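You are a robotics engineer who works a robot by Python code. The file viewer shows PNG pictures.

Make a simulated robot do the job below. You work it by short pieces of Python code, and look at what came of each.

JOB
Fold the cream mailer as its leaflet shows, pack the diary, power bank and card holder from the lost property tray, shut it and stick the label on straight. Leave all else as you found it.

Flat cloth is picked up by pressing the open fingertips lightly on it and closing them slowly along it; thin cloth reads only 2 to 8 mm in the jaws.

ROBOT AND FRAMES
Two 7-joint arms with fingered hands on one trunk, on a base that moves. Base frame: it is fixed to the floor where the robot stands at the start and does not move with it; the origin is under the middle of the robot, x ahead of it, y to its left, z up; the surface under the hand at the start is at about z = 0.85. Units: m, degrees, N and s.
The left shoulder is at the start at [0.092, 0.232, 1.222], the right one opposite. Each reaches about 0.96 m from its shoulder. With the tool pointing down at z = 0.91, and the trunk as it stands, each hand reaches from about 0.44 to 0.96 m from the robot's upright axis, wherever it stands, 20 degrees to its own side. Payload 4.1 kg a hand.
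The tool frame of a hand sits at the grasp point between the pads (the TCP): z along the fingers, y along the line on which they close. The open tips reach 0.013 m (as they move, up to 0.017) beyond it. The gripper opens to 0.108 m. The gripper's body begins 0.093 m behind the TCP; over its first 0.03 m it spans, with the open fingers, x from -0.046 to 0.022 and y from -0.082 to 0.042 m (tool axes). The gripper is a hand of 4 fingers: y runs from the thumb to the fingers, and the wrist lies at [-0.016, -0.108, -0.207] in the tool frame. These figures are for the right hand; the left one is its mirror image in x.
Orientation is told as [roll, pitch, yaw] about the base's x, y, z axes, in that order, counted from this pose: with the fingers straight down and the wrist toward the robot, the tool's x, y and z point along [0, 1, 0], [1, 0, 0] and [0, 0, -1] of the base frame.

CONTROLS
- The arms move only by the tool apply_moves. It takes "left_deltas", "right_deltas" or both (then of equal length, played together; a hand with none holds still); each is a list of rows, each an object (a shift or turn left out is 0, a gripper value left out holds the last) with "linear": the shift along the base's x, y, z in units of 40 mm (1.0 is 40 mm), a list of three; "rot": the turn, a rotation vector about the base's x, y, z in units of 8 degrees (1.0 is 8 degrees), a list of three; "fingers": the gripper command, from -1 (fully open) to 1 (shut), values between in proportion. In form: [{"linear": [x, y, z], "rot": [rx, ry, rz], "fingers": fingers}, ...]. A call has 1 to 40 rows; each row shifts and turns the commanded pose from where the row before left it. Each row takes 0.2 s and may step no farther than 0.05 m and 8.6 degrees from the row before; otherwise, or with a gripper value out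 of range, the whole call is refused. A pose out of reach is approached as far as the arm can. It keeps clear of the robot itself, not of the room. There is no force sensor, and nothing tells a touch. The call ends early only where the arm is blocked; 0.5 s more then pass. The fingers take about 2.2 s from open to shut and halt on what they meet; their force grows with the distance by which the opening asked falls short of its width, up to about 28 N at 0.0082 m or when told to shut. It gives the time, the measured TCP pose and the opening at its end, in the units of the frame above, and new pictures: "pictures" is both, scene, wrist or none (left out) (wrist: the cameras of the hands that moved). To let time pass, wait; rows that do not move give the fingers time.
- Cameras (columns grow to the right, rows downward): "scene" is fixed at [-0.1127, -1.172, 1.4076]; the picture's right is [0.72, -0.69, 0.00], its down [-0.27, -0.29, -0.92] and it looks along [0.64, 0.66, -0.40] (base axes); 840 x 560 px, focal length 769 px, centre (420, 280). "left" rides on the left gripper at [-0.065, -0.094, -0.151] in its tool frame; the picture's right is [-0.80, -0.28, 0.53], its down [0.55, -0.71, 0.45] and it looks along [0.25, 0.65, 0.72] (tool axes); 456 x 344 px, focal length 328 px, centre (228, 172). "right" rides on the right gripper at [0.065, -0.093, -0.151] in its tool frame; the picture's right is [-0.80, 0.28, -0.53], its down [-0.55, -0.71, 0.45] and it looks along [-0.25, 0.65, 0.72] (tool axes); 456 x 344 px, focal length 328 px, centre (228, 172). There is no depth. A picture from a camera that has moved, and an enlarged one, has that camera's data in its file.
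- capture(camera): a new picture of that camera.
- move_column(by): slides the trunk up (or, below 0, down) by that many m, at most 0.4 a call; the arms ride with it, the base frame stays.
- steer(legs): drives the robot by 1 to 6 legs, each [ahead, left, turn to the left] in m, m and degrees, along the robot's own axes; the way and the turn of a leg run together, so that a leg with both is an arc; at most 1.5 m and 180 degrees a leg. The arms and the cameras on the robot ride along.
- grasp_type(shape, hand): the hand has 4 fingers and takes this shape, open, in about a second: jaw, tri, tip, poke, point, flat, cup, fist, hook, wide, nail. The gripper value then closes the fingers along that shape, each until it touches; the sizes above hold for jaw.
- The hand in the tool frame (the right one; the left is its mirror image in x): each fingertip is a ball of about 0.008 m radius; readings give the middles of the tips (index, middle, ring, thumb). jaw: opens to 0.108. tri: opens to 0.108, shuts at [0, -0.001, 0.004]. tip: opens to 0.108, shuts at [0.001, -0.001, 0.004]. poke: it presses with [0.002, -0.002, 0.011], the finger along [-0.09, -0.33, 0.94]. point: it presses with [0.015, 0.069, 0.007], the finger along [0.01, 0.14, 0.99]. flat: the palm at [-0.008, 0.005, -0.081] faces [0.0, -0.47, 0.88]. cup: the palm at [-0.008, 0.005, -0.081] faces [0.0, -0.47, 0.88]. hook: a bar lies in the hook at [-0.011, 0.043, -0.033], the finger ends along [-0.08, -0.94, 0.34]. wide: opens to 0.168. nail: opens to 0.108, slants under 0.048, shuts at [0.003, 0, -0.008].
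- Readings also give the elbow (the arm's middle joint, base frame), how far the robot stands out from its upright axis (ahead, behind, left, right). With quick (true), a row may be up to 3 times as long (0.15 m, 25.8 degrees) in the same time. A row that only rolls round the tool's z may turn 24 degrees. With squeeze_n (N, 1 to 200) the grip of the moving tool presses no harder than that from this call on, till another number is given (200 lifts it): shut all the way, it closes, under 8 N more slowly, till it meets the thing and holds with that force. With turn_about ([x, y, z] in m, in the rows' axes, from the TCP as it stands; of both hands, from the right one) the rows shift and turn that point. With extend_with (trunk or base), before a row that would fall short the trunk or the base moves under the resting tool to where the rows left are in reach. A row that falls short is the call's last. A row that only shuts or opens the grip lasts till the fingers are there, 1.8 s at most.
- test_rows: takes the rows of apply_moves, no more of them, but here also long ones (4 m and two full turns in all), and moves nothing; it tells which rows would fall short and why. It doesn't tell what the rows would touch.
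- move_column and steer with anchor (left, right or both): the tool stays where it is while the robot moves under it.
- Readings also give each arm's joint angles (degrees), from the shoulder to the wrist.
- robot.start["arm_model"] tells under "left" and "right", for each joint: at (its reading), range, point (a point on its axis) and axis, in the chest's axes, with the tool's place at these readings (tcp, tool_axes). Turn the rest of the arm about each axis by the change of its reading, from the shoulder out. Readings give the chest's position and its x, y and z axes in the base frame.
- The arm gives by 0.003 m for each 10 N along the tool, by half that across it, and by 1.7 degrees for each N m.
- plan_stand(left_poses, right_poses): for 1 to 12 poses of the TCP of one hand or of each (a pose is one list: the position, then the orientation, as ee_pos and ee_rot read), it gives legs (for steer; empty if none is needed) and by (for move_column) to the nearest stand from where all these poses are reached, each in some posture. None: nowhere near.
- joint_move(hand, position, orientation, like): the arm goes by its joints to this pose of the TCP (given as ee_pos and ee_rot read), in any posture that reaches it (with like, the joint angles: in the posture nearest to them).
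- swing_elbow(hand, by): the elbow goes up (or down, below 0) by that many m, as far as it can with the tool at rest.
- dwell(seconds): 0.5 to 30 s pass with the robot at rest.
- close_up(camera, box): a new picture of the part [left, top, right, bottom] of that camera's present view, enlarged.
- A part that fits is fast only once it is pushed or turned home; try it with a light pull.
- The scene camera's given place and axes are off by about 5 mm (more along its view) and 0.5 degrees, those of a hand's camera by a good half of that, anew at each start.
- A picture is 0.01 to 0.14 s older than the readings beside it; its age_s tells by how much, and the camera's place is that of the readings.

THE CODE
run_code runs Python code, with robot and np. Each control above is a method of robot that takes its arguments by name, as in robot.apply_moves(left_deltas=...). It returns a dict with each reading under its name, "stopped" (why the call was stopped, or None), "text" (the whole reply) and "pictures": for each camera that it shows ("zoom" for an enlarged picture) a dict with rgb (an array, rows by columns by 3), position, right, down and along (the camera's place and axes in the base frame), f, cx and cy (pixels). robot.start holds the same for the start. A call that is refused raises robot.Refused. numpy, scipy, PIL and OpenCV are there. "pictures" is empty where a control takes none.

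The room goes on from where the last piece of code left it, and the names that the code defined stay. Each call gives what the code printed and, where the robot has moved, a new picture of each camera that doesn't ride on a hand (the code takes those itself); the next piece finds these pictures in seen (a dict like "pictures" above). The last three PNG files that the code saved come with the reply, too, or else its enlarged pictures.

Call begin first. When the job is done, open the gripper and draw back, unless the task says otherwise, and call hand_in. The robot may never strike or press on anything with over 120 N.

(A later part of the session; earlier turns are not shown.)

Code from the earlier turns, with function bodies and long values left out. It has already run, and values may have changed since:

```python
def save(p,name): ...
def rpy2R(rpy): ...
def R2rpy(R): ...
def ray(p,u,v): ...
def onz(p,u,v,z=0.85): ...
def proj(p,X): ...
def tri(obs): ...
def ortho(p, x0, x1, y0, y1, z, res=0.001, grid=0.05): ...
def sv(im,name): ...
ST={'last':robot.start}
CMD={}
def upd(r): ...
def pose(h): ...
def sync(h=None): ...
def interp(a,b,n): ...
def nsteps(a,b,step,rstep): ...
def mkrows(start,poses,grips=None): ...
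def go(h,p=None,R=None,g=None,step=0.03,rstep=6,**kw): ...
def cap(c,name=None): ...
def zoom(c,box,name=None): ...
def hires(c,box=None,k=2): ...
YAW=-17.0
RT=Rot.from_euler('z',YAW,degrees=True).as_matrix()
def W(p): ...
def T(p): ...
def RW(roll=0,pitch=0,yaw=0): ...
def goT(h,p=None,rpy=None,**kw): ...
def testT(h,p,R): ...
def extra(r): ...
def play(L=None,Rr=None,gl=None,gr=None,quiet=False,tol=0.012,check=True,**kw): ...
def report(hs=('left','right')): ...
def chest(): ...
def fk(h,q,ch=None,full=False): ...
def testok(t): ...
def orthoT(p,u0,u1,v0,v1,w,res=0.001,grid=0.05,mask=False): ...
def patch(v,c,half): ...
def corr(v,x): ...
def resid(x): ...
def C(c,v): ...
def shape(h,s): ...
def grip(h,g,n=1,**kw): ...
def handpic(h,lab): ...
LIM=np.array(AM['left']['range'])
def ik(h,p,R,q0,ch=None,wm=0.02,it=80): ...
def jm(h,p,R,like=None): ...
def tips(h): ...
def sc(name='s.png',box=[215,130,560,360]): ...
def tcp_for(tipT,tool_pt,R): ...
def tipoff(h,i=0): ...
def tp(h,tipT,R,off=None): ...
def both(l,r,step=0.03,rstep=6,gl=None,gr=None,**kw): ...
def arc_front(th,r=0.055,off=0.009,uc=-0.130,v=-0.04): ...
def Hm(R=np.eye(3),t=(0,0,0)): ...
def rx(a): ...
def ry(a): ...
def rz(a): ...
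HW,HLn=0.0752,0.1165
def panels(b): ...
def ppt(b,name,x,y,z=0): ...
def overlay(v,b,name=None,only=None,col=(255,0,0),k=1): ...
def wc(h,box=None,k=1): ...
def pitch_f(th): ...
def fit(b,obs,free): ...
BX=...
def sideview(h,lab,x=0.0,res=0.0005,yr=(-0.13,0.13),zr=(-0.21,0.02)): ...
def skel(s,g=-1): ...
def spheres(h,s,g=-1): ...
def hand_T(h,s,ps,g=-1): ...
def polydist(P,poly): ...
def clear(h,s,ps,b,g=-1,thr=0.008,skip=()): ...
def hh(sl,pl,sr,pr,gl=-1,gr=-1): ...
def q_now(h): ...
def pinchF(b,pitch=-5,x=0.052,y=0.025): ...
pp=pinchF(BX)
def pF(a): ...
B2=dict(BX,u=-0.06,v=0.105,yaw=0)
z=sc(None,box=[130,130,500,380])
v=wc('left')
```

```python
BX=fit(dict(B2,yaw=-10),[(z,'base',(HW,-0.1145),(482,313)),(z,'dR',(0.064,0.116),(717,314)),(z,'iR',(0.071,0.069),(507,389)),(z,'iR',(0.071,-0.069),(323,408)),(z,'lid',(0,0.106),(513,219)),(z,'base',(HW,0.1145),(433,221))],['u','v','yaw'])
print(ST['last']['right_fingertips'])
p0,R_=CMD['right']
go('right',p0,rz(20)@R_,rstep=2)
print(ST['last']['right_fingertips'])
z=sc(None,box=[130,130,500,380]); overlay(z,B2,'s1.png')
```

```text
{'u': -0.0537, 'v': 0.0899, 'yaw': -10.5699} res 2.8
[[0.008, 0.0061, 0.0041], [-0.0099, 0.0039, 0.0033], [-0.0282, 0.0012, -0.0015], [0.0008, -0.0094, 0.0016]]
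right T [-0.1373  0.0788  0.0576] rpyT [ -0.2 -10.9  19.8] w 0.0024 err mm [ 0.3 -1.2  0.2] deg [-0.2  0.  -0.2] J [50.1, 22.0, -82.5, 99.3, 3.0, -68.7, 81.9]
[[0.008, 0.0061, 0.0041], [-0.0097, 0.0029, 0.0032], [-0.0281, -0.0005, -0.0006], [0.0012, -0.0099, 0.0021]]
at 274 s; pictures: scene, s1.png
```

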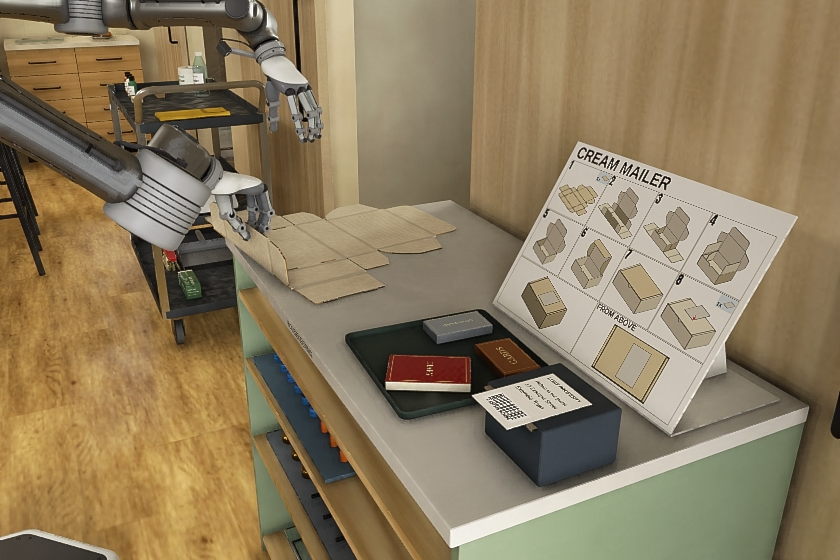

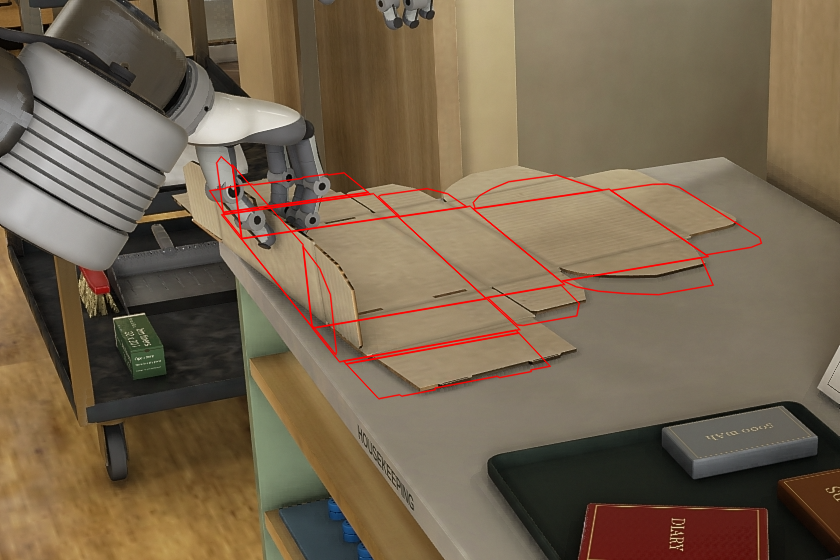

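```python
BX=fit(dict(B2,yaw=8),[(z,'base',(HW,-0.1145),(492,288)),(z,'dR',(0.064,0.116),(701,264)),(z,'iR',(0.071,0.069),(577,350)),(z,'iR',(0.071,-0.069),(419,389)),(z,'lid',(0,0.106),(445,201)),(z,'dL',(0.064,-0.116),(520,167))],['u','v','yaw'])
B3=dict(BX,u=-0.03,v=0.13,yaw=25)
PT={'left':np.array([-0.014,0.068,0.001]),'right':np.array([0.014,0.068,0.001])}
def chest_at(uv,heading,dz=0):
    cp,cR=chest(); return np.array([*W([uv[0],uv[1],0])[:2],cp[2]+dz]),rz(YAW+heading)
def margin(q): return float(np.min(np.minimum(q-LIM[:,0],LIM[:,1]-q)))
def bpose(th,rpy,b,r=0.092,y=0.08):
    bb=dict(b,B=th); return bb,tp('left',ppt(bb,'B',r,y,-0.009),RT@rz(b['yaw'])@rpy2R(rpy),PT['left'])
ch=chest_at((-0.62,0.15),0)
for th in [0,20,45,70,90,110,125]:
    best=[]
    for roll in [-40,-20,0,20,40,60]:
      for pitch in [-95,-80,-65,-50,-35]:
        for yaw in [-70,-90,-110,-130]:
            # roll about the finger axis, then pitch and yaw
            R=RT@rz(B3['yaw'])@rpy2R([0,pitch,yaw])@rz(roll)
            bb=dict(B3,B=th,lid=6); ps=tp('left',ppt(bb,'lid',0.02,0.08,-0.009),R,PT['left'])
            c=clear('left','point',ps,bb,thr=0.02,skip=('idxT','idx2'))
            m=min([x[1] for x in c.values()]+[20])
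            if m>3:
                q,e1,e2=ik('left',ps[0],ps[1],[60,50,-60,70,100,-70,-40],ch,it=40)
                if e1<0.003 and e2<2 and margin(q)>5: best.append((round(m),roll,pitch,yaw,round(margin(q))))
    print(th,sorted(best,key=lambda x:-min(x[0],12)-0.2*min(x[4],30))[:8])
```

```text
{'u': -0.0619, 'v': 0.116, 'yaw': 7.354} res 5.0
0 []
20 []
45 []
70 [(8, -40, -50, -130, 39), (5, -20, -65, -110, 30), (5, -20, -35, -130, 32), (4, -40, -35, -130, 53), (4, 0, -50, -110, 26)]
90 [(12, -20, -35, -130, 38), (14, -20, -50, -130, 23), (9, -40, -50, -130, 45), (9, -40, -35, -130, 54), (9, 0, -50, -110, 34), (9, 20, -35, -110, 30), (14, 0, -35, -130, 14), (8, 0, -35, -110, 46)]
110 [(13, -20, -50, -130, 30), (18, -20, -35, -130, 42), (14, 0, -35, -110, 51), (15, 20, -35, -110, 35), (12, 60, -35, -90, 37), (11, 0, -50, -110, 38), (19, 0, -35, -130, 25), (11, 40, -35, -90, 47)]
125 [(16, -20, -35, -130, 45), (14, 0, -35, -110, 53), (13, 20, -35, -90, 51), (18, 20, -35, -110, 38), (15, 40, -35, -90, 50), (12, 60, -50, -90, 35), (16, 60, -35, -90, 40), (20, 0, -35, -130, 29)]
at 274 s; pictures: none, as the robot has not moved
```

```python
def carry(h,b0,b1,**kw):
    M0=Hm(rz(b0['yaw']),[b0['u'],b0['v'],0]);M1=Hm(rz(b1['yaw']),[b1['u'],b1['v'],0]);D=M1@np.linalg.inv(M0)
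    p,R=CMD[h]; return go(h,W((D@[*T(p),1])[:3]),RT@D[:3,:3]@RT.T@R,**kw)
carry('right',BX,B3,step=0.005,rstep=2)
grip('right',0.4,2)
go('right',CMD['right'][0]+[0,0,0.07],step=0.02)
z=sc(None,box=[130,130,500,380]); overlay(z,B3,'s1.png')
v=wc('left'); overlay(v,B3,'l.png',k=2)
```

```text
right T [-0.0906  0.0721  0.0577] rpyT [ -0.3 -10.8  37.7] w 0.0024 err mm [ 0.5 -0.7  0.3] deg [-0.4 -0.  -0. ] J [56.9, 27.6, -85.8, 92.7, 12.9, -44.1, 69.7]
right T [-0.09    0.0725  0.1275] rpyT [ -0.3 -10.9  37.7] w 0.0316 err mm [ 1.1 -0.2  0.1] deg [-0.3 -0.1 -0. ] J [62.8, 31.3, -84.2, 101.2, 19.6, -49.6, 69.0]
at 280 s; pictures: scene, s1.png, l.png
```

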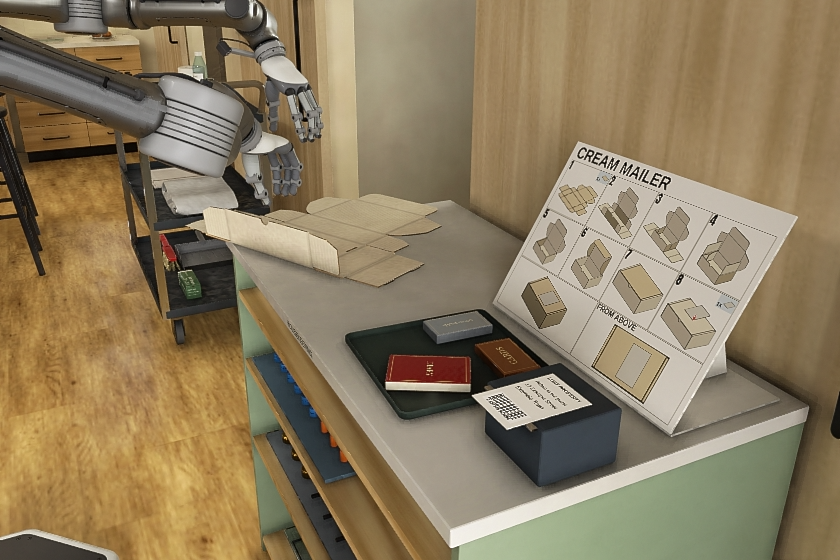

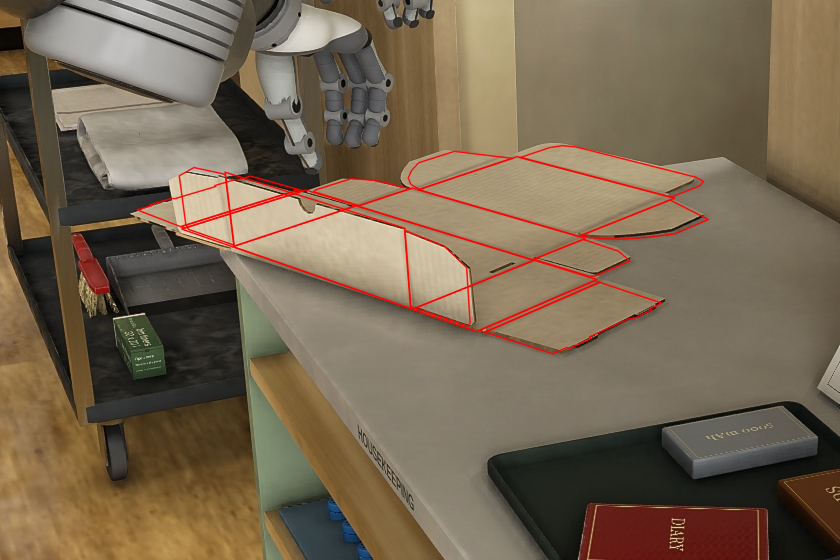

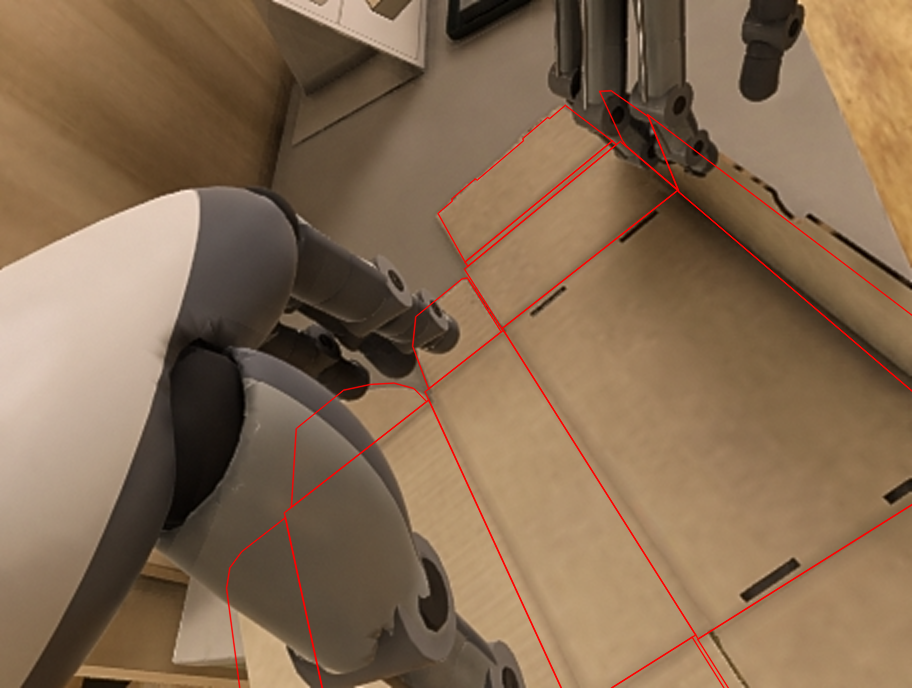

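```python
BX=fit(B3,[(z,'dR',(0.064,0.116),(704,215)),(z,'iR',(0.071,0.069),(665,299)),(z,'iR',(0.071,-0.069),(561,351)),(z,'lid',(0,0.106),(411,189)),(z,'iL',(0.071,0.069),(131,214)),(z,'F',(0.072,0.1145),(405,229)),(z,'F',(0.072,-0.1145),(222,176)),
 (v,'base',(0.039,0.110),(385,290)),(v,'base',(0.039,-0.110),(274,150.5)),(v,'base',(-0.039,-0.110),(319.5,113)),(v,'base',(HW,0.1145),(355,316))],['u','v','yaw','F'])
r=upd(robot.steer(legs=[[0.09,0.14,0]])); sync(); print(T([*r['robot x, y, heading'][:2],0.85]),r['robot x, y, heading'][2]); report()
def RB(b,roll=0,pitch=0,yaw=0,spin=0): return RT@rz(b['yaw'])@rpy2R([roll,pitch,yaw])@rz(spin)
def bp(b,x,y,w): 
    p=ppt(b,'base',x,y); p[2]=w; return p
for rpy in [(0,0,70),(0,0,50),(-15,0,70),(0,0,90)]:
    ps=tp('right',bp(BX,-0.005,-0.03,0.0115),RB(BX,*rpy),[0,0.0615,0.004])
    print(rpy,[clear('right','jaw',ps,dict(BX,B=a,lid=10),thr=0.01) for a in (110,125)],ik('right',*ps,q_now('right')))
```

```text
{'u': -0.0322, 'v': 0.1284, 'yaw': 26.8317, 'F': 86.6793} res 2.1
[-0.6439  0.1406  0.    ] -17.1
left T [0.0897 0.3897 0.2018] rpyT [ -0.2   0.  -70.2] w 0.1052 err mm [0. 0. 0.] deg [0. 0. 0.] J [63.0, 54.8, -57.4, 79.6, 103.6, -60.7, -41.0]
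right T [-0.0016  0.2122  0.1283] rpyT [ -0.3 -10.9  37.7] w 0.0316 err mm [0. 0. 0.] deg [0. 0. 0.] J [62.8, 31.3, -84.2, 101.3, 19.7, -49.8, 69.0]
(0, 0, 70) [{'base': ('idxT', -0.0, 'in'), 'lid': ('palm', -1.6, 'in'), 'dR': ('ring', -11.5, 'in'), 'sR': ('thbT', 2.0, 'in'), 'table': ('idxT', 2.3)}, {'base': ('idxT', -0.0, 'in'), 'B': ('rng1', -1.2, 'in'), 'lid': ('palm', -16.0, 'in'), 'dR': ('palm', -21.1, 'in'), 'sR': ('thbT', 2.0, 'in'), 'table': ('idxT', 2.3)}] (array([  70.0452,   37.5635, -109.4987,   61.7515,  -24.8692,   40.4342,   78.426 ]), np.float64(1.1517740860961048e-05), np.float64(0.0011950738627325866))
(0, 0, 50) [{'base': ('idxT', -0.0, 'in'), 'F': ('thb1', -5.2, 'in'), 'eFR': ('thb2', -9.6, 'in'), 'sR': ('thbT', 2.4, 'in'), 'table': ('idxT', 2.3)}, {'base': ('idxT', -0.0, 'in'), 'F': ('thb1', -5.2, 'in'), 'B': ('rng1', 3.9, 'in'), 'eFR': ('thb2', -9.6, 'in'), 'lid': ('palm', -19.9, 'in'), 'tuck': ('ring', -0.4, 'in'), 'dR': ('palm', -19.9, 'in'), 'sR': ('thbT', 2.4, 'in'), 'table': ('idxT', 2.3)}] (array([  82.3319,   40.0372, -129.5468,   91.4042,   44.2501,    7.0957,   36.4766]), np.float64(1.9549339213484052e-05), np.float64(0.008257212066248274))
(-15, 0, 70) [{'base': ('idxT', -2.3, 'in'), 'sR': ('thbT', 3.7, 'in'), 'table': ('idxT', -0.0)}, {'base': ('idxT', -2.3, 'in'), 'B': ('rng1', 9.9, 'in'), 'lid': ('palm', -19.9, 'out'), 'tuck': ('ring', 3.0, 'in'), 'dR': ('palm', -21.5, 'out'), 'sR': ('thbT', 3.7, 'in'), 'table': ('idxT', -0.0)}] (array([  76.191 ,   42.1586, -122.6611,   83.6329,   10.0414,   12.9794,   40.5562]), np.float64(5.950850262358908e-06), np.float64(0.0036201770541308786))
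(0, 0, 90) [{'base': ('idxT', -0.0, 'in'), 'lid': ('palm', -16.8, 'in'), 'dR': ('ring', -23.9, 'out'), 'sR': ('thbT', 2.0, 'in'), 'table': ('idxT', 2.3)}, {'base': ('idxT', -0.0, 'in'), 'B': ('rng1', -2.8, 'in'), 'lid': ('palm', -13.2, 'out'), 'dR': ('thb0', -14.7, 'out'), 'sR': ('thbT', 2.0, 'in'), 'table': ('idxT', 2.3)}] (array([ 66.5793,  27.0492, -98.5803,  38.3299, -36.4985,  66.1226,  65.0792]), np.float64(5.84697092234598e-06), np.float64(0.001576806785489187))
at 282 s; pictures: scene
```

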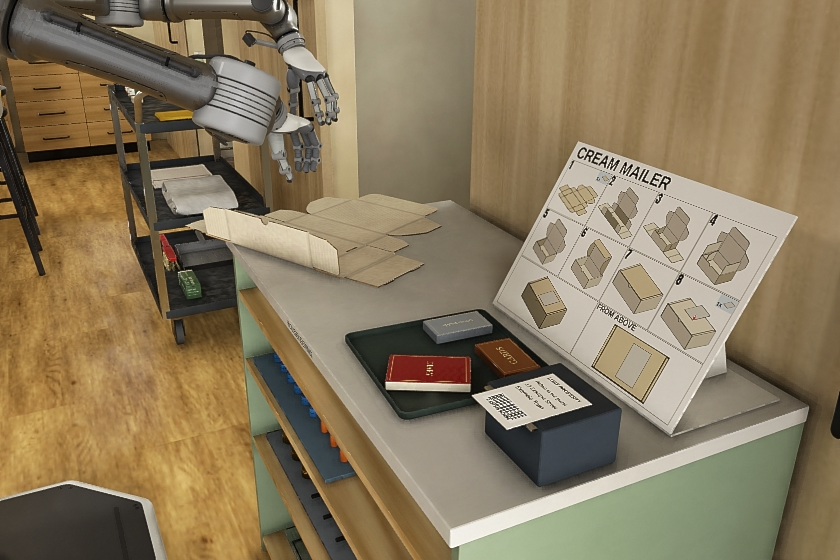

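```python
FM={'right':np.array([-0.011,0.115,-0.021]),'left':np.array([0.011,0.115,-0.021])}
res_=[]
for x in (-0.03,-0.015,0,0.015):
  for y in (-0.02,-0.05,-0.08):
    for yaw in (60,70,80,90):
      for roll in (0,-10):
        ps=tp('right',bp(BX,x,y,0.0115),RB(BX,roll,-6,yaw),FM['right'])
        m=20
        for a,l in ((125,8),(115,8)):
            c=clear('right','flat',ps,dict(BX,B=a,lid=l),thr=0.02); m=min([m]+[t[1] for k,t in c.items() if k not in('base','table','sR')])
        if m>0:
            q,e1,e2=ik('right',*ps,[80,38,-110,70,0,20,60],it=40)
            res_.append((round(m),x,y,yaw,roll,round(e1,3),np.round(q)))
for t in sorted(res_,key=lambda t:-t[1]-t[0]*0.001)[:14]: print(t)
```

```text
(12, 0.015, -0.08, 70, -10, np.float64(0.0), array([ 58.,  41., -99.,  50., -18.,  46.,  55.]))
(10, 0.015, -0.08, 70, 0, np.float64(0.0), array([  60.,   34., -102.,   36.,  -19.,   60.,   61.]))
(6, 0.015, -0.08, 80, -10, np.float64(0.0), array([  59.,   31., -100.,   30.,  -18.,   63.,   47.]))
(2, 0.015, -0.05, 70, -10, np.float64(0.0), array([  59.,   41., -101.,   56.,  -19.,   40.,   57.]))
(16, 0, -0.08, 80, -10, np.float64(0.0), array([  59.,   35., -100.,   37.,  -20.,   60.,   48.]))
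(1, 0.015, -0.05, 70, 0, np.float64(0.0), array([  61.,   36., -102.,   44.,  -20.,   54.,   64.]))
(0, 0.015, -0.02, 70, -10, np.float64(0.0), array([  60.,   41., -102.,   61.,  -19.,   36.,   58.]))
(0, 0.015, -0.08, 60, 0, np.float64(0.0), array([  60.,   42., -103.,   55.,  -17.,   43.,   68.]))
(14, 0, -0.08, 80, 0, np.float64(0.0), array([  60.,   24., -113.,   14.,  -10.,   77.,   51.]))
(10, 0, -0.08, 90, -10, np.float64(0.011), array([  66.,   23., -147.,   21.,   29.,   74.,   31.]))
(7, 0, -0.08, 70, 0, np.float64(0.0), array([  59.,   38., -102.,   42.,  -20.,   57.,   62.]))
(6, 0, -0.05, 80, -10, np.float64(0.0), array([  59.,   36., -100.,   45.,  -21.,   54.,   50.]))
(3, 0, -0.05, 70, 0, np.float64(0.0), array([  60.,   38., -103.,   49.,  -20.,   52.,   64.]))
(2, 0, -0.08, 90, 0, np.float64(0.084), array([  68.,   22., -147.,   19.,   36.,   84.,   36.]))
at 282 s; pictures: none, as the robot has not moved
```

```python
go('right',W([-0.05,0.0,0.15]),RB(BX,0,-6,40),step=0.03)
shape('right','flat'); shape('left','point')
hold=lambda w,x=0.02,y=0.015,yaw=68,roll=0: tp('right',bp(BX,x,y,w),RB(BX,roll,-7,yaw),FM['right'])
print(clear('right','flat',hold(0.0115),dict(BX,B=95,lid=10),thr=0.02))
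go('right',*hold(0.10),step=0.03)
go('right',*hold(0.02),step=0.02)
go('right',*hold(0.004),step=0.005); print(tips('right'))
def lpose(th,b,y=0.08,x=0.02):
    bb=dict(b,B=th,lid=6)
    pitch=np.interp(th,[0,30,70,110],[-75,-70,-50,-35]);yaw=np.interp(th,[0,30,70,125],[-92,-97,-112,-118])
    return bb,tp('left',ppt(bb,'lid',x,y,-0.009),RB(b,0,pitch,yaw),PT['left'])
q=q_now('left')
for th in [-15,0,15,30,45,60,75,90,105,125]:
    bb,ps=lpose(th,BX); q,e1,e2=ik('left',*ps,q)
    print(th,clear('left','point',ps,dict(bb,B=max(th,0)),thr=0.005,skip=('idxT',)),np.round(q),round(e1,3))
```

```text
right T [-0.0488 -0.0018  0.1488] rpyT [ 0.  -6.1 66.5] w 0.0316 err mm [ 1.2 -1.8 -1.2] deg [ 0.1 -0.  -0.3] J [83.5, 61.5, -114.6, 113.9, 51.7, -6.9, 29.8]
{'base': ('midT', -0.0, 'in'), 'F': ('palm', 11.4, 'in'), 'eFR': ('palm', 8.0, 'in'), 'table': ('midT', 2.3)}
right T [-0.0211  0.0392  0.0641] rpyT [ 0.2 -7.  94.8] w 0.1036 err mm [ 1.6  0.5 -1. ] deg [-0.   0.2 -0. ] J [90.9, 35.9, -142.9, 82.9, 38.3, 34.8, 36.8]
right T [-0.0222  0.0381 -0.0139] rpyT [ 0.3 -7.  94.9] w 0.1036 err mm [ 0.5 -0.6  1. ] deg [-0.   0.3  0.1] J [77.4, 33.6, -134.2, 69.5, 25.2, 35.3, 43.3]
right T [-0.0206  0.0376 -0.0302] rpyT [ 0.2 -7.8 94.8] w 0.1036 err mm [ 2.1 -1.1  0.7] deg [ 0.8  0.3 -0. ] J [73.6, 32.9, -131.0, 64.7, 20.9, 37.1, 45.4]
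[[-0.0396  0.1357  0.0114]
 [-0.0196  0.1495  0.0065]
 [ 0.0055  0.1409  0.0097]
 [-0.0399  0.0872  0.0111]]
-15 {} [  40.   13.   50.   12.   89.  -96. -127.] 0.12
0 {'lid': ('idx2', -3.6, 'out'), 'dL': ('idx1', -3.1, 'out')} [  41.   14.   50.   12.   89.  -96. -126.] 0.107
15 {'lid': ('idx2', -3.7, 'out'), 'dL': ('idx1', -3.3, 'out')} [  43.   15.   46.   12.   89.  -96. -124.] 0.09
30 {'lid': ('idx2', -3.0, 'out'), 'dL': ('idx1', -2.5, 'out')} [  45.   16.   43.   12.   89.  -96. -121.] 0.071
45 {'lid': ('idx2', -2.0, 'out'), 'dL': ('idx1', -1.3, 'out')} [  48.   18.   33.   12.   89.  -96. -118.] 0.047
60 {'lid': ('idx2', 0.1, 'out'), 'dL': ('idx1', 2.1, 'out')} [  51.   19.   23.   12.   89.  -96. -115.] 0.025
75 {'lid': ('idx2', 1.1, 'out')} [  48.   18.   11.   24.   94.  -95. -106.] 0.0
90 {'lid': ('idx2', 2.0, 'out')} [ 36.  22.  -5.  53. 104. -86. -90.] 0.0
105 {'lid': ('idx2', 3.0, 'out')} [ 33.  26. -13.  66. 105. -80. -83.] 0.0
125 {'lid': ('idx2', 4.1, 'out')} [ 30.  27. -17.  72. 105. -78. -81.] 0.0
at 292 s; pictures: scene
```

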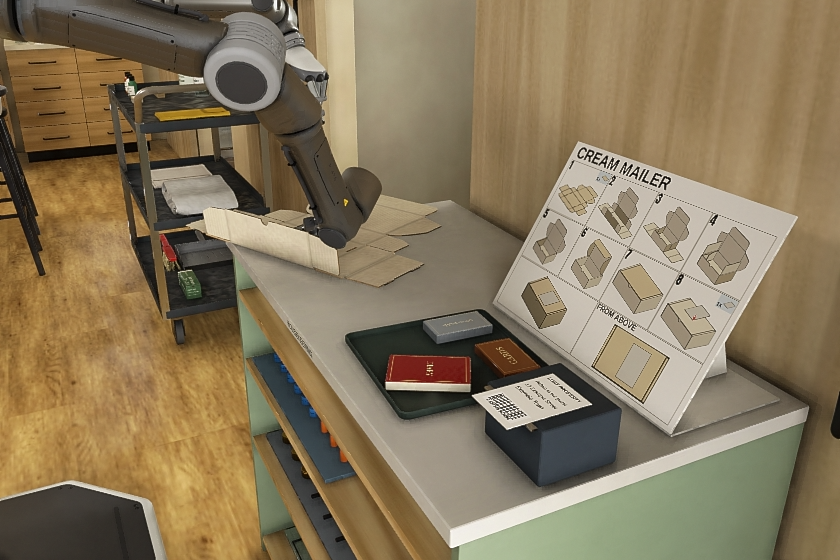

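```python
def lpose(th,b,y=0.08,x=0.02):
    bb=dict(b,B=th,lid=6)
    pitch=np.interp(th,[0,30,70,110],[-60,-60,-48,-35]);yaw=np.interp(th,[0,30,70,125],[-85,-92,-112,-118])
    return bb,tp('left',ppt(bb,'lid',x,y,-0.009),RB(b,0,pitch,yaw),PT['left'])
for uv,dz in [((-0.644,0.14),-0.12),((-0.59,0.14),-0.10),((-0.59,0.18),-0.06)]:
    ch=chest_at(uv,0,dz); q=q_now('left'); print(uv,dz,np.round(ik('right',*CMD['right'],q_now('right'),ch)[0]))
    for th in [-15,30,60,90,125]:
        bb,ps=lpose(th,BX); q,e1,e2=ik('left',*ps,q,ch)
        print(th,clear('left','point',ps,dict(bb,B=max(th,0)),thr=0.005,skip=('idxT',)),np.round(q),round(e1,3))
```

```text
(-0.644, 0.14) -0.12 [  70.   45. -102.   70.  -26.   43.   81.]
-15 {} [  32.   13.   18.   46.  104.  -74. -103.] 0.0
30 {'lid': ('idx1', -7.6, 'out'), 'dL': ('idx1', -10.2, 'out')} [ 32.  15.  16.  58. 103. -77. -89.] 0.0
60 {'lid': ('idx2', -0.6, 'out'), 'dL': ('idx1', 0.9, 'out')} [ 37.  23.   3.  61. 107. -83. -81.] 0.0
90 {'lid': ('idx2', 2.0, 'out')} [ 36.  29.  -8.  75. 108. -81. -71.] 0.0
125 {'lid': ('idx2', 4.1, 'out')} [ 33.  33. -16.  87. 107. -77. -65.] 0.0
(-0.59, 0.14) -0.1 [  70.   49. -107.   82.  -24.   33.   79.]
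-15 {} [  21.   12.   14.   60.  107.  -72. -100.] 0.0
30 {'lid': ('idx1', -7.6, 'out'), 'dL': ('idx1', -10.2, 'out')} [ 22.  14.  13.  70. 106. -75. -87.] 0.0
60 {'lid': ('idx2', -0.6, 'out'), 'dL': ('idx1', 0.9, 'out')} [ 27.  23.   1.  74. 108. -80. -77.] 0.0
90 {'lid': ('idx2', 2.0, 'out')} [ 27.  31.  -9.  87. 109. -78. -68.] 0.0
125 {'lid': ('idx2', 4.1, 'out')} [ 25.  35. -16.  98. 106. -74. -63.] 0.0
(-0.59, 0.18) -0.06 [  63.   50. -103.   77.  -26.   37.   74.]
-15 {} [  25.    8.   16.   48.  105.  -73. -109.] 0.0
30 {'lid': ('idx1', -7.6, 'out'), 'dL': ('idx1', -10.2, 'out')} [ 23.  11.  12.  63. 104. -74. -94.] 0.0
60 {'lid': ('idx2', -0.6, 'out'), 'dL': ('idx1', 0.9, 'out')} [ 27.  19.  -1.  70. 106. -79. -82.] 0.0
90 {'lid': ('idx2', 2.0, 'out')} [ 27.  26. -11.  84. 105. -76. -72.] 0.0
125 {'lid': ('idx2', 4.1, 'out')} [ 24.  30. -20.  95. 102. -71. -65.] 0.0
at 292 s; pictures: none, as the robot has not moved
```

```python
go('right',*hold(0.03),step=0.01,quiet=True)
go('left',CMD['left'][0]+[0,0,0.05],quiet=True)
r=upd(robot.move_column(by=-0.12,anchor='right')); print(extra(r)); sync(); report()
go('right',*hold(0.02),step=0.01,quiet=True)
go('right',*hold(-0.002),step=0.005); print(tips('right'))
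bb,ps0=lpose(0,BX); Rl=ps0[1]
def lp(x,y,w): 
    p=ppt(dict(BX,B=0),'lid',x,y);p[2]=w;return tp('left',p,Rl,PT['left'])
path=[lp(0.02,0.21,0.10),lp(0.02,0.21,-0.05),lp(0.02,0.08,-0.045)]
prev=CMD['left']
for ps in path:
    print([clear('left','point',x,BX,thr=0.008) for x in interp(prev,ps,5)]);prev=ps
```

```text
[]
left T [0.0894 0.3886 0.131 ] rpyT [ -0.1   0.  -70.2] w 0.0 err mm [0. 0. 0.] deg [0. 0. 0.] J [66.4, 56.8, -56.6, 81.2, 105.3, -63.6, -38.6]
right T [-0.0214  0.0366 -0.0047] rpyT [ 0.3 -7.  94.8] w 0.1036 err mm [0. 0. 0.] deg [0. 0. 0.] J [90.5, 43.6, -133.0, 84.4, 17.0, 33.6, 54.0]
right T [-0.0217  0.0409 -0.032 ] rpyT [-0.2 -8.4 94.8] w 0.1036 err mm [1.  2.3 4.9] deg [ 1.4 -0.1 -0.1] J [86.2, 42.2, -130.9, 81.2, 17.6, 33.9, 51.5]
[[-0.0425  0.1383  0.01  ]
 [-0.0208  0.1547  0.0089]
 [ 0.0043  0.1437  0.0092]
 [-0.0403  0.0908  0.0116]]
[{}, {}, {}, {}, {}]
[{}, {}, {}, {}, {}]
[{}, {}, {}, {}, {}]
at 299 s; pictures: scene
```

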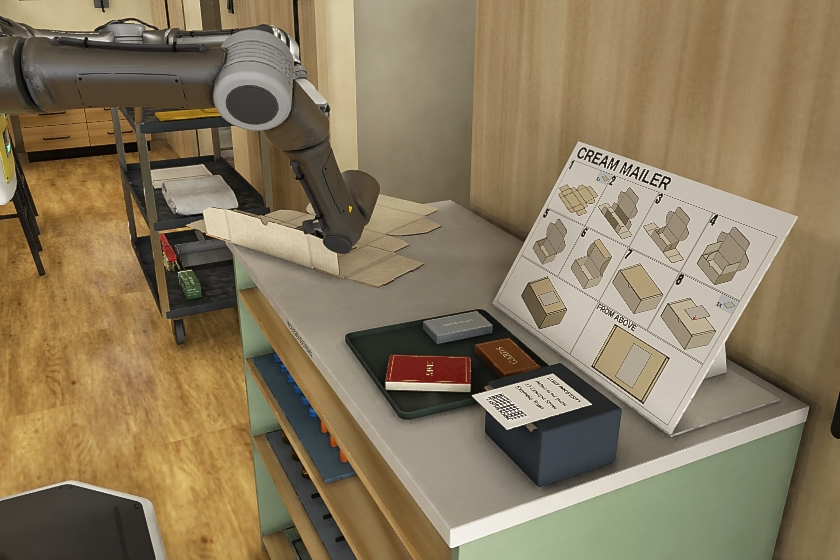

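```python
for ps in path: go('left',*ps,step=0.025)
v=wc('left'); overlay(v,BX,'l0.png',k=1.5)
go('left',*ps0,step=0.008)
play(L=[lpose(th,BX)[1] for th in range(4,41,4)])
z=sc(None,box=[130,60,500,310]); overlay(z,dict(BX,B=40,lid=6),'s1.png')
v=wc('right'); overlay(v,dict(BX,B=40,lid=6),'r.png',k=1.5)
print(tips('left')[0],ST['last']['left_fingertips'][0],tips('right'))
```

```text
left T [0.0183 0.4281 0.0421] rpyT [ -0.  -60.  -57.9] w 0.0 err mm [ 1.3 -0.9  0.5] deg [0.  0.  0.3] J [18.0, 44.3, -7.2, 78.0, 141.4, -55.6, -90.6]
left T [ 0.0188  0.429  -0.1092] rpyT [  0.  -60.2 -57.9] w 0.0 err mm [ 1.7  0.1 -0.8] deg [-0.2 -0.1  0.3] J [27.6, 30.6, -1.9, 37.8, 134.2, -78.3, -112.1]
left T [ 0.0772  0.3129 -0.1058] rpyT [ -0.2 -60.1 -57.9] w 0.0 err mm [ 1.5  0.  -2.4] deg [-0.1  0.   0.1] J [35.7, 21.5, -4.1, 33.0, 130.5, -70.4, -114.3]
left T [ 0.0764  0.3126 -0.0641] rpyT [  0.1 -60.  -58.2] w 0.0 err mm [-0.  -0.7 -1.4] deg [ 0.  -0.   0.1] J [29.5, 26.0, -9.7, 53.0, 133.4, -60.2, -104.7]
left T [0.0705 0.3089 0.0006] rpyT [  0.  -57.4 -70. ] w 0.0 err mm [ 2.9  0.2 -0.8] deg [-0.4 -0.1  0.2] J [34.2, 32.0, -15.2, 58.3, 133.2, -65.7, -94.0]
[0.069  0.2688 0.0582] [-0.0151, 0.0686, 0.0003] [[-0.0425  0.139   0.0122]
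 [-0.0186  0.1513  0.0083]
 [ 0.0043  0.1445  0.0114]
 [-0.041   0.0904  0.0124]]
at 310 s; pictures: scene, l0.png, s1.png, r.png
```

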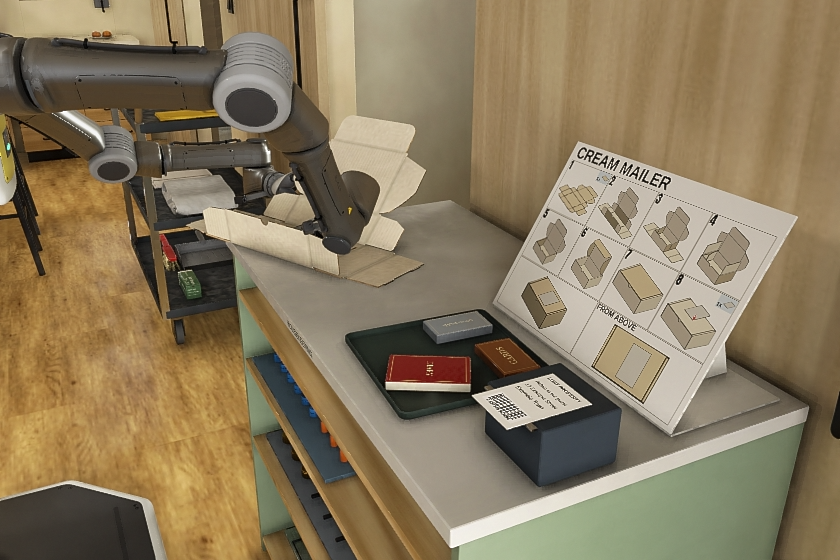

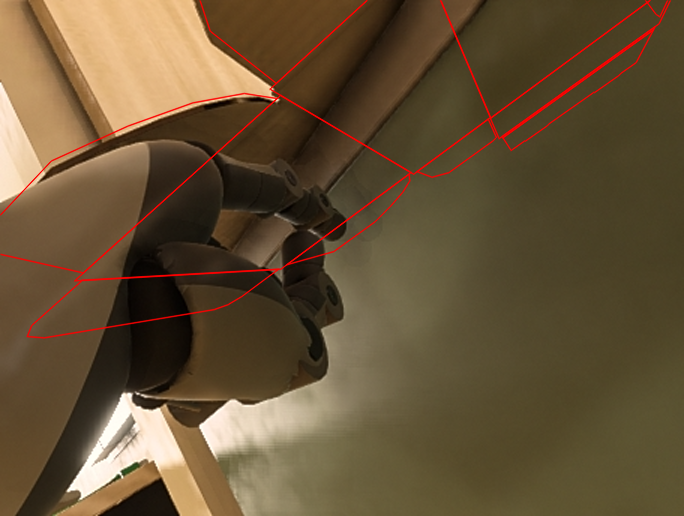

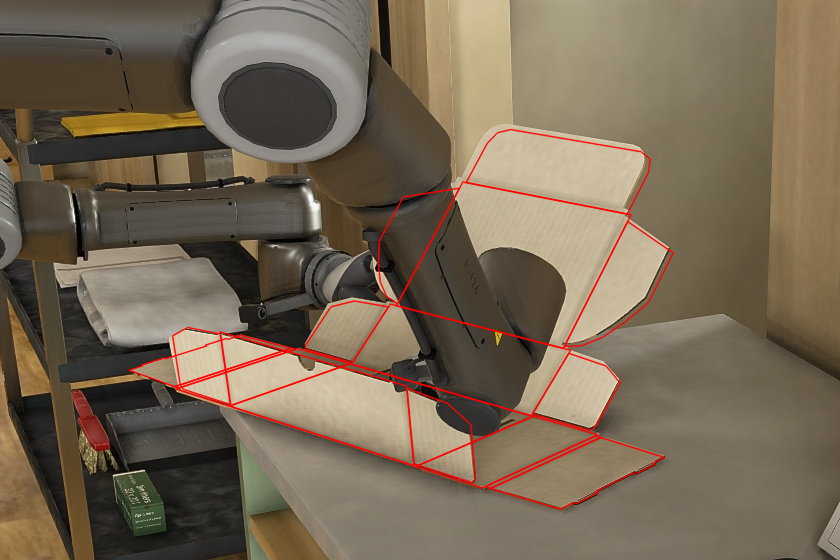

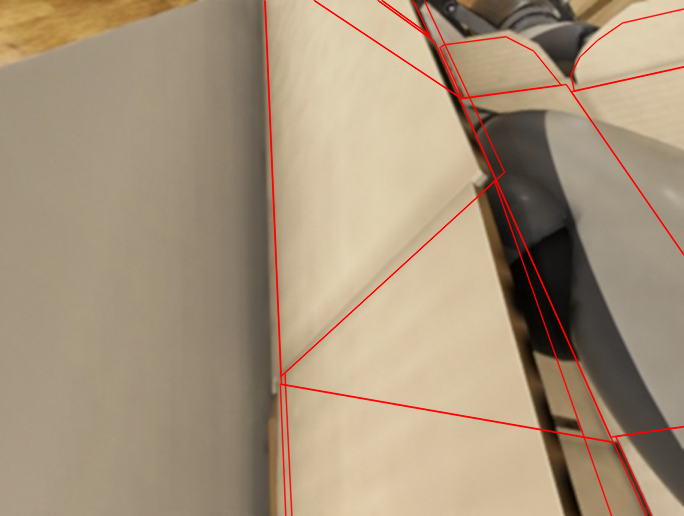

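```python
play(L=[lpose(th,BX)[1] for th in range(43,98,3)])
z=sc(None,box=[130,30,500,310]); overlay(z,dict(BX,B=97,lid=6),'s1.png')
v=wc('left'); overlay(v,dict(BX,B=97,lid=6),'l.png',k=1.5)
print(tips('left')[0],ST['last']['left_fingertips'][0],tips('right'))
for (x,y,yaw,roll) in [(0.02,0.015,68,0),(0,-0.05,75,-10),(-0.005,-0.065,75,-8),(0,-0.075,75,-10)]:
    print([clear('right','flat',hold(0.01,x,y,yaw,roll),dict(BX,B=a,lid=8),thr=0.012) for a in (105,115,125)])
```

```text
left T [0.0088 0.2852 0.0539] rpyT [ -0.4 -39.5 -87.8] w 0.0 err mm [ 1.9 -0.1 -0.8] deg [-0.3  0.3  0.1] J [39.4, 43.2, -28.5, 79.2, 126.1, -67.2, -74.6]
[-0.0044  0.2319  0.0977] [-0.0152, 0.0686, -0.0001] [[-0.0428  0.1387  0.0115]
 [-0.0187  0.1532  0.0072]
 [ 0.004   0.1443  0.0109]
 [-0.041   0.092   0.0116]]
[{'base': ('midT', -1.5, 'in'), 'F': ('palm', 10.6, 'in'), 'eFR': ('palm', 6.9, 'in'), 'table': ('midT', 0.8)}, {'base': ('midT', -1.5, 'in'), 'F': ('palm', 10.6, 'in'), 'eFR': ('palm', 6.9, 'in'), 'dR': ('wrist', 1.3, 'in'), 'table': ('midT', 0.8)}, {'base': ('midT', -1.5, 'in'), 'F': ('palm', 10.6, 'in'), 'B': ('rng0', 9.0, 'in'), 'eFR': ('palm', 6.9, 'in'), 'lid': ('palm', 2.3, 'in'), 'dR': ('ring', -13.7, 'in'), 'table': ('midT', 0.8)}]
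[{'base': ('thbT', -4.6, 'in'), 'eFR': ('palm', -1.9, 'in'), 'sR': ('thb2', 1.5, 'in'), 'table': ('thbT', -2.3)}, {'base': ('thbT', -4.6, 'in'), 'eFR': ('palm', -1.9, 'in'), 'sR': ('thb2', 1.5, 'in'), 'table': ('thbT', -2.3)}, {'base': ('thbT', -4.6, 'in'), 'eFR': ('palm', -1.9, 'in'), 'sR': ('thb2', 1.5, 'in'), 'table': ('thbT', -2.3)}]
[{'base': ('thbT', -3.4, 'in'), 'eFR': ('thb0', 1.7, 'in'), 'sR': ('thbT', -3.7, 'in'), 'table': ('thbT', -1.4)}, {'base': ('thbT', -3.4, 'in'), 'eFR': ('thb0', 1.7, 'in'), 'sR': ('thbT', -3.7, 'in'), 'table': ('thbT', -1.4)}, {'base': ('thbT', -3.4, 'in'), 'eFR': ('thb0', 1.7, 'in'), 'sR': ('thbT', -3.7, 'in'), 'table': ('thbT', -1.4)}]
[{'base': ('idxT', -1.9, 'in'), 'eFR': ('palm', 5.0, 'in'), 'sR': ('thbT', -4.6, 'in'), 'table': ('thbT', -2.3)}, {'base': ('idxT', -1.9, 'in'), 'eFR': ('palm', 5.0, 'in'), 'sR': ('thbT', -4.6, 'in'), 'table': ('thbT', -2.3)}, {'base': ('idxT', -1.9, 'in'), 'eFR': ('palm', 5.0, 'in'), 'sR': ('thbT', -4.6, 'in'), 'table': ('thbT', -2.3)}]
at 314 s; pictures: scene, s1.png, l.png
```

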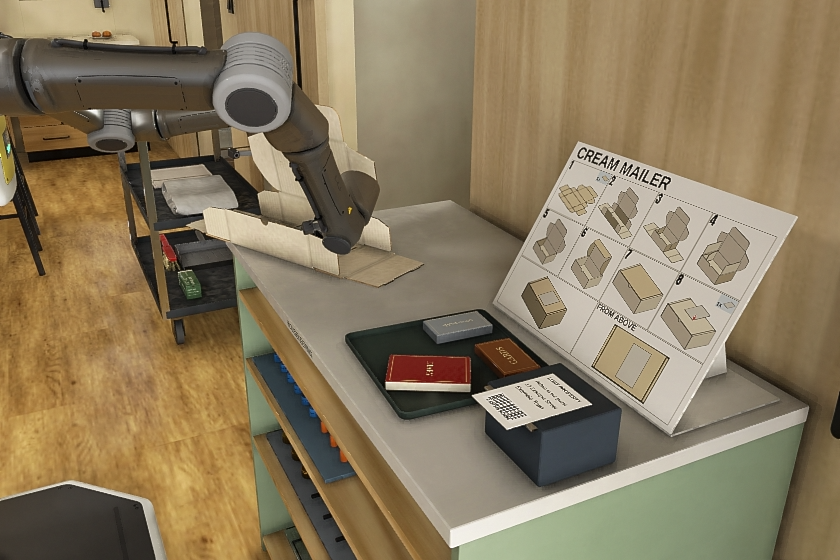

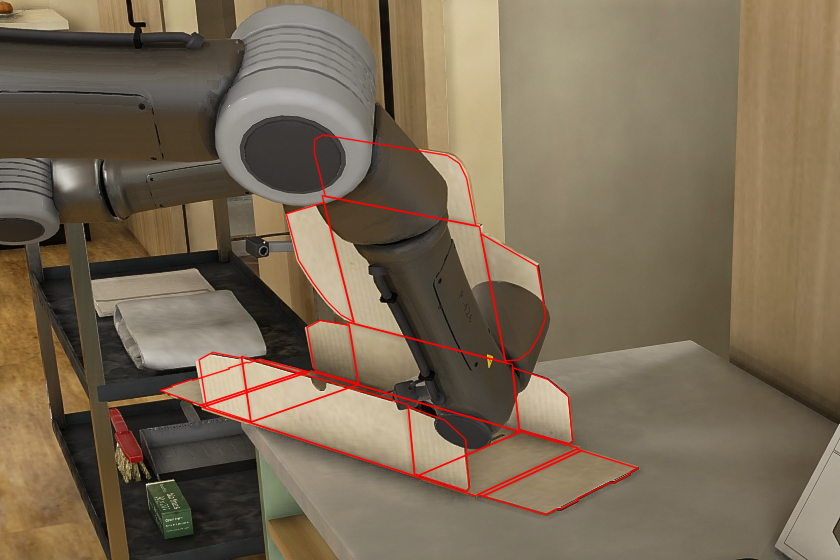

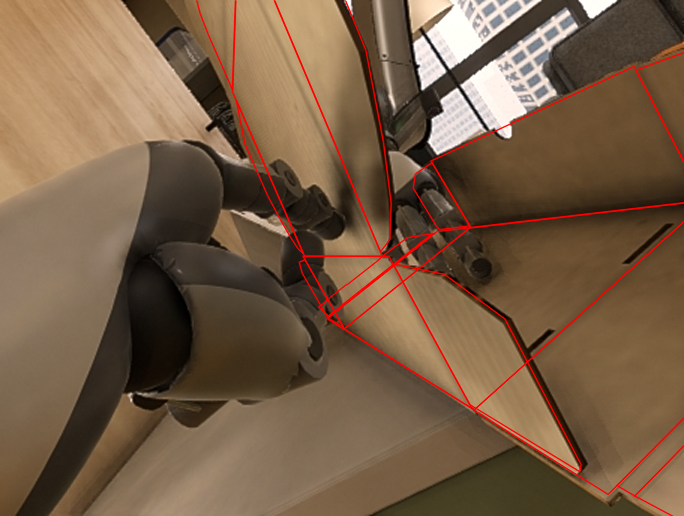

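```python
play(L=[lpose(th,BX)[1] for th in range(92,56,-6)])
go('right',*hold(0.02),step=0.01,quiet=True)
H2=dict(x=0.006,y=-0.055,yaw=75,roll=-2)
print([clear('right','flat',hold(0.01,**H2),dict(BX,B=a,lid=8),thr=0.012) for a in (115,123)])
go('right',*hold(0.02,**H2),step=0.02,quiet=True)
go('right',*hold(-0.001,**H2),step=0.005)
z=sc(None,box=[130,30,500,310]); overlay(z,dict(BX,B=64,lid=0),'s0.png')
play(L=[lpose(th,BX,y=0.07)[1] for th in range(62,123,4)])
z=sc(None,box=[130,30,500,310]); overlay(z,dict(BX,B=122,lid=6),'s1.png')
play(L=[lpose(th,BX,y=0.07)[1] for th in range(117,76,-5)])
z=sc(None,box=[130,30,500,310]); overlay(z,dict(BX,B=88,lid=0),'s2.png')
```

```text
left T [0.0505 0.3005 0.0307] rpyT [ -0.3 -50.6 -81.2] w 0.0 err mm [-0.2 -1.7 -0.1] deg [-0.2  0.2 -0.3] J [39.2, 35.6, -20.4, 61.1, 130.6, -72.4, -86.6]
[{'base': ('midT', -1.5, 'in'), 'sR': ('thbT', 2.1, 'in'), 'table': ('midT', 0.8)}, {'base': ('midT', -1.5, 'in'), 'dR': ('palm', 10.3, 'in'), 'sR': ('thbT', 2.1, 'in'), 'table': ('midT', 0.8)}]
right T [ 0.0104 -0.0278 -0.0319] rpyT [ -2.   -8.7 101.7] w 0.0002 err mm [-0.4  1.5  4.3] deg [ 1.7  0.3 -0.1] J [81.0, 44.1, -127.0, 65.5, 6.2, 50.6, 52.3]
left T [-0.0202  0.2589  0.0494] rpyT [  0.  -35.5 -90.5] w 0.0 err mm [ 1.1 -2.   1.5] deg [-0.5  0.   0.3] J [39.0, 44.6, -32.4, 87.3, 122.5, -63.5, -70.0]
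left T [0.0387 0.2856 0.0452] rpyT [  0.1 -45.9 -86.2] w 0.0 err mm [-0.1 -0.9  0.3] deg [-0.2 -0.1 -0.2] J [41.2, 37.3, -23.9, 65.9, 128.3, -72.5, -82.0]
at 327 s; pictures: scene, s0.png, s1.png, s2.png
```

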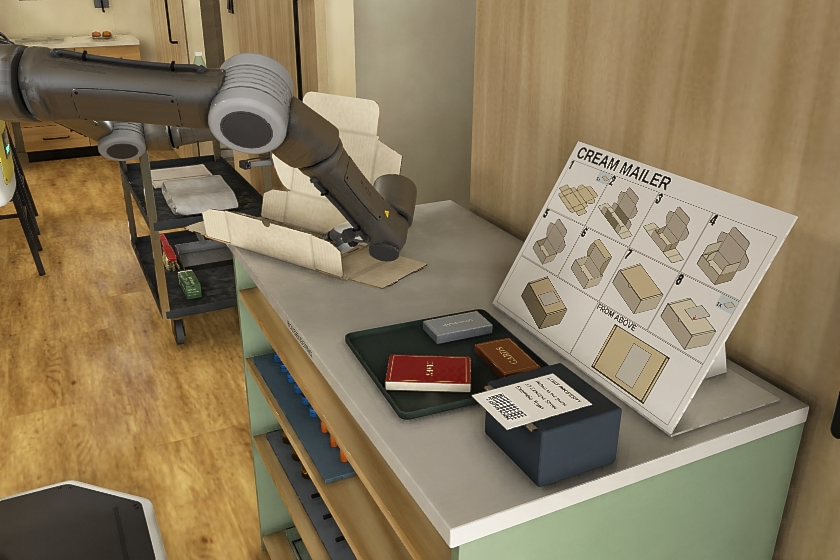

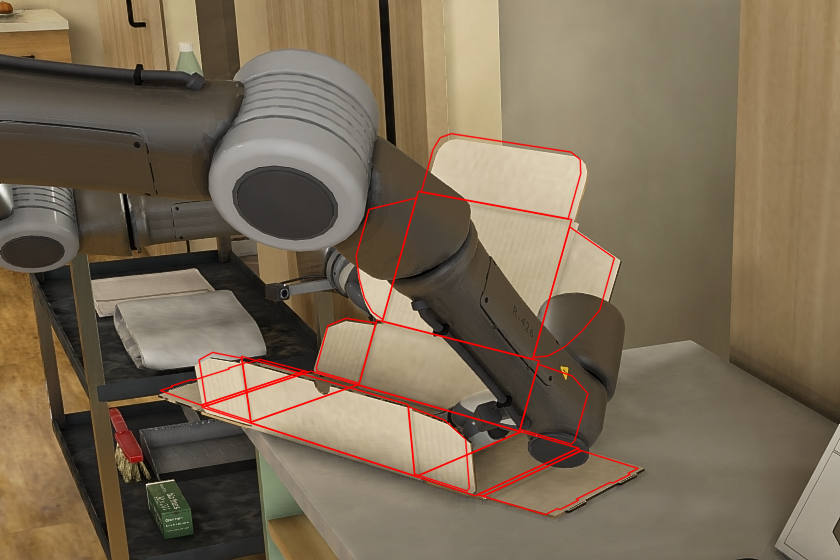

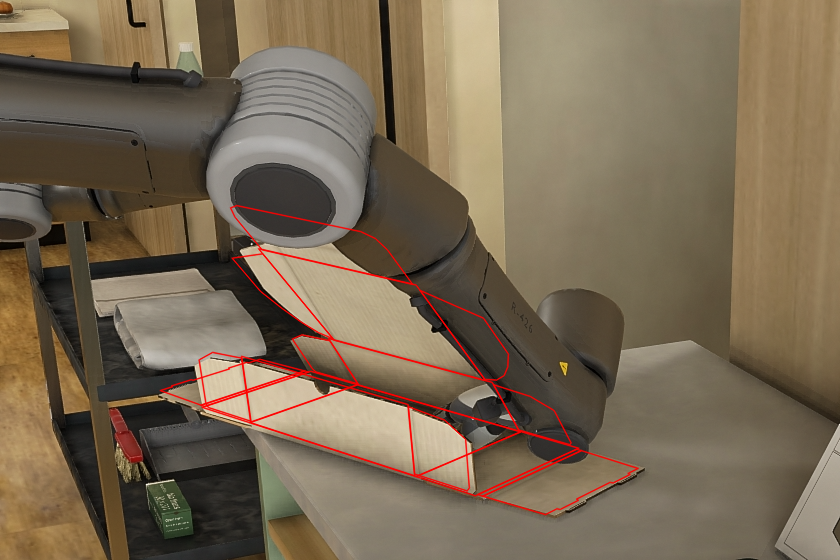

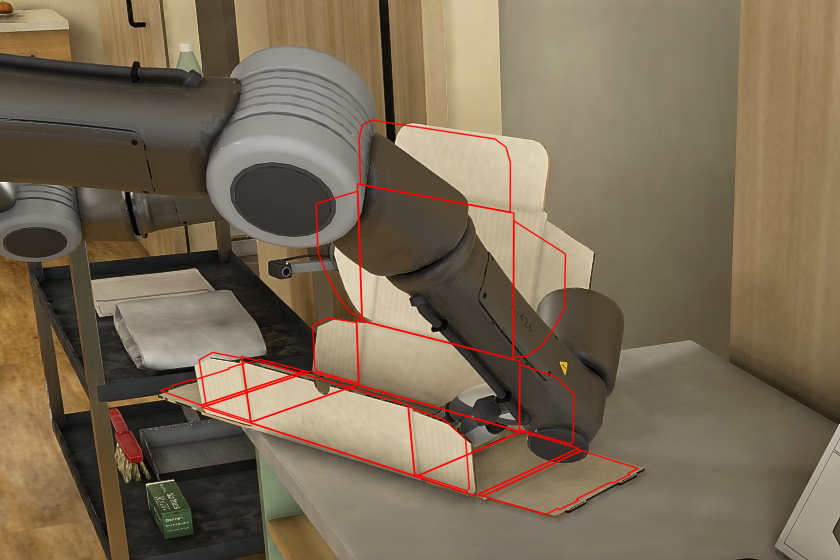

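```python
BX=fit(dict(BX,B=80),[(z,'iR',(0.071,0.069),(645,469)),(z,'iR',(0.071,-0.069),(557,516)),(z,'iL',(0.071,0.069),(158,392)),(z,'F',(0.072,0.1145),(412,408)),(z,'F',(0.072,-0.1145),(241,359)),(z,'lid',(0.1455,-0.106),(547,212)),(z,'dR',(0.064,0.116),(595,249)),(z,'B',(0.0735,0.1145),(361,320))],['u','v','yaw','F','B','lid'])
play(L=[lpose(th,BX,y=0.07)[1] for th in range(81,124,4)]+[lpose(123,BX,y=0.07)[1]])
robot.dwell(seconds=6)
z=sc(None,box=[130,30,500,310]); overlay(z,dict(BX,B=122,lid=6),'s1.png')
play(L=[lpose(th,BX,y=0.07)[1] for th in range(117,70,-5)])
z=sc(None,box=[130,30,500,310]); overlay(z,dict(BX,B=88,lid=0),'s2.png')
v=wc('left'); overlay(v,dict(BX,B=88,lid=0),'l.png',k=1.5)
```

```text
{'u': -0.0306, 'v': 0.1228, 'yaw': 28.3036, 'F': 83.4912, 'B': 81.5784, 'lid': -8.4517} res 2.9
left T [-0.0215  0.2552  0.0465] rpyT [ -0.1 -35.3 -89. ] w 0.0 err mm [ 2.7  0.3 -0.7] deg [-0.3  0.1  0.4] J [38.1, 44.8, -32.7, 89.5, 121.1, -60.9, -68.2]
left T [0.0442 0.2846 0.0403] rpyT [  0.  -47.4 -83.8] w 0.0 err mm [ 1.4 -0.5 -0.5] deg [-0.  -0.   0.1] J [40.0, 36.9, -23.4, 66.2, 129.0, -70.2, -82.9]
at 338 s; pictures: scene, s1.png, s2.png, l.png
```

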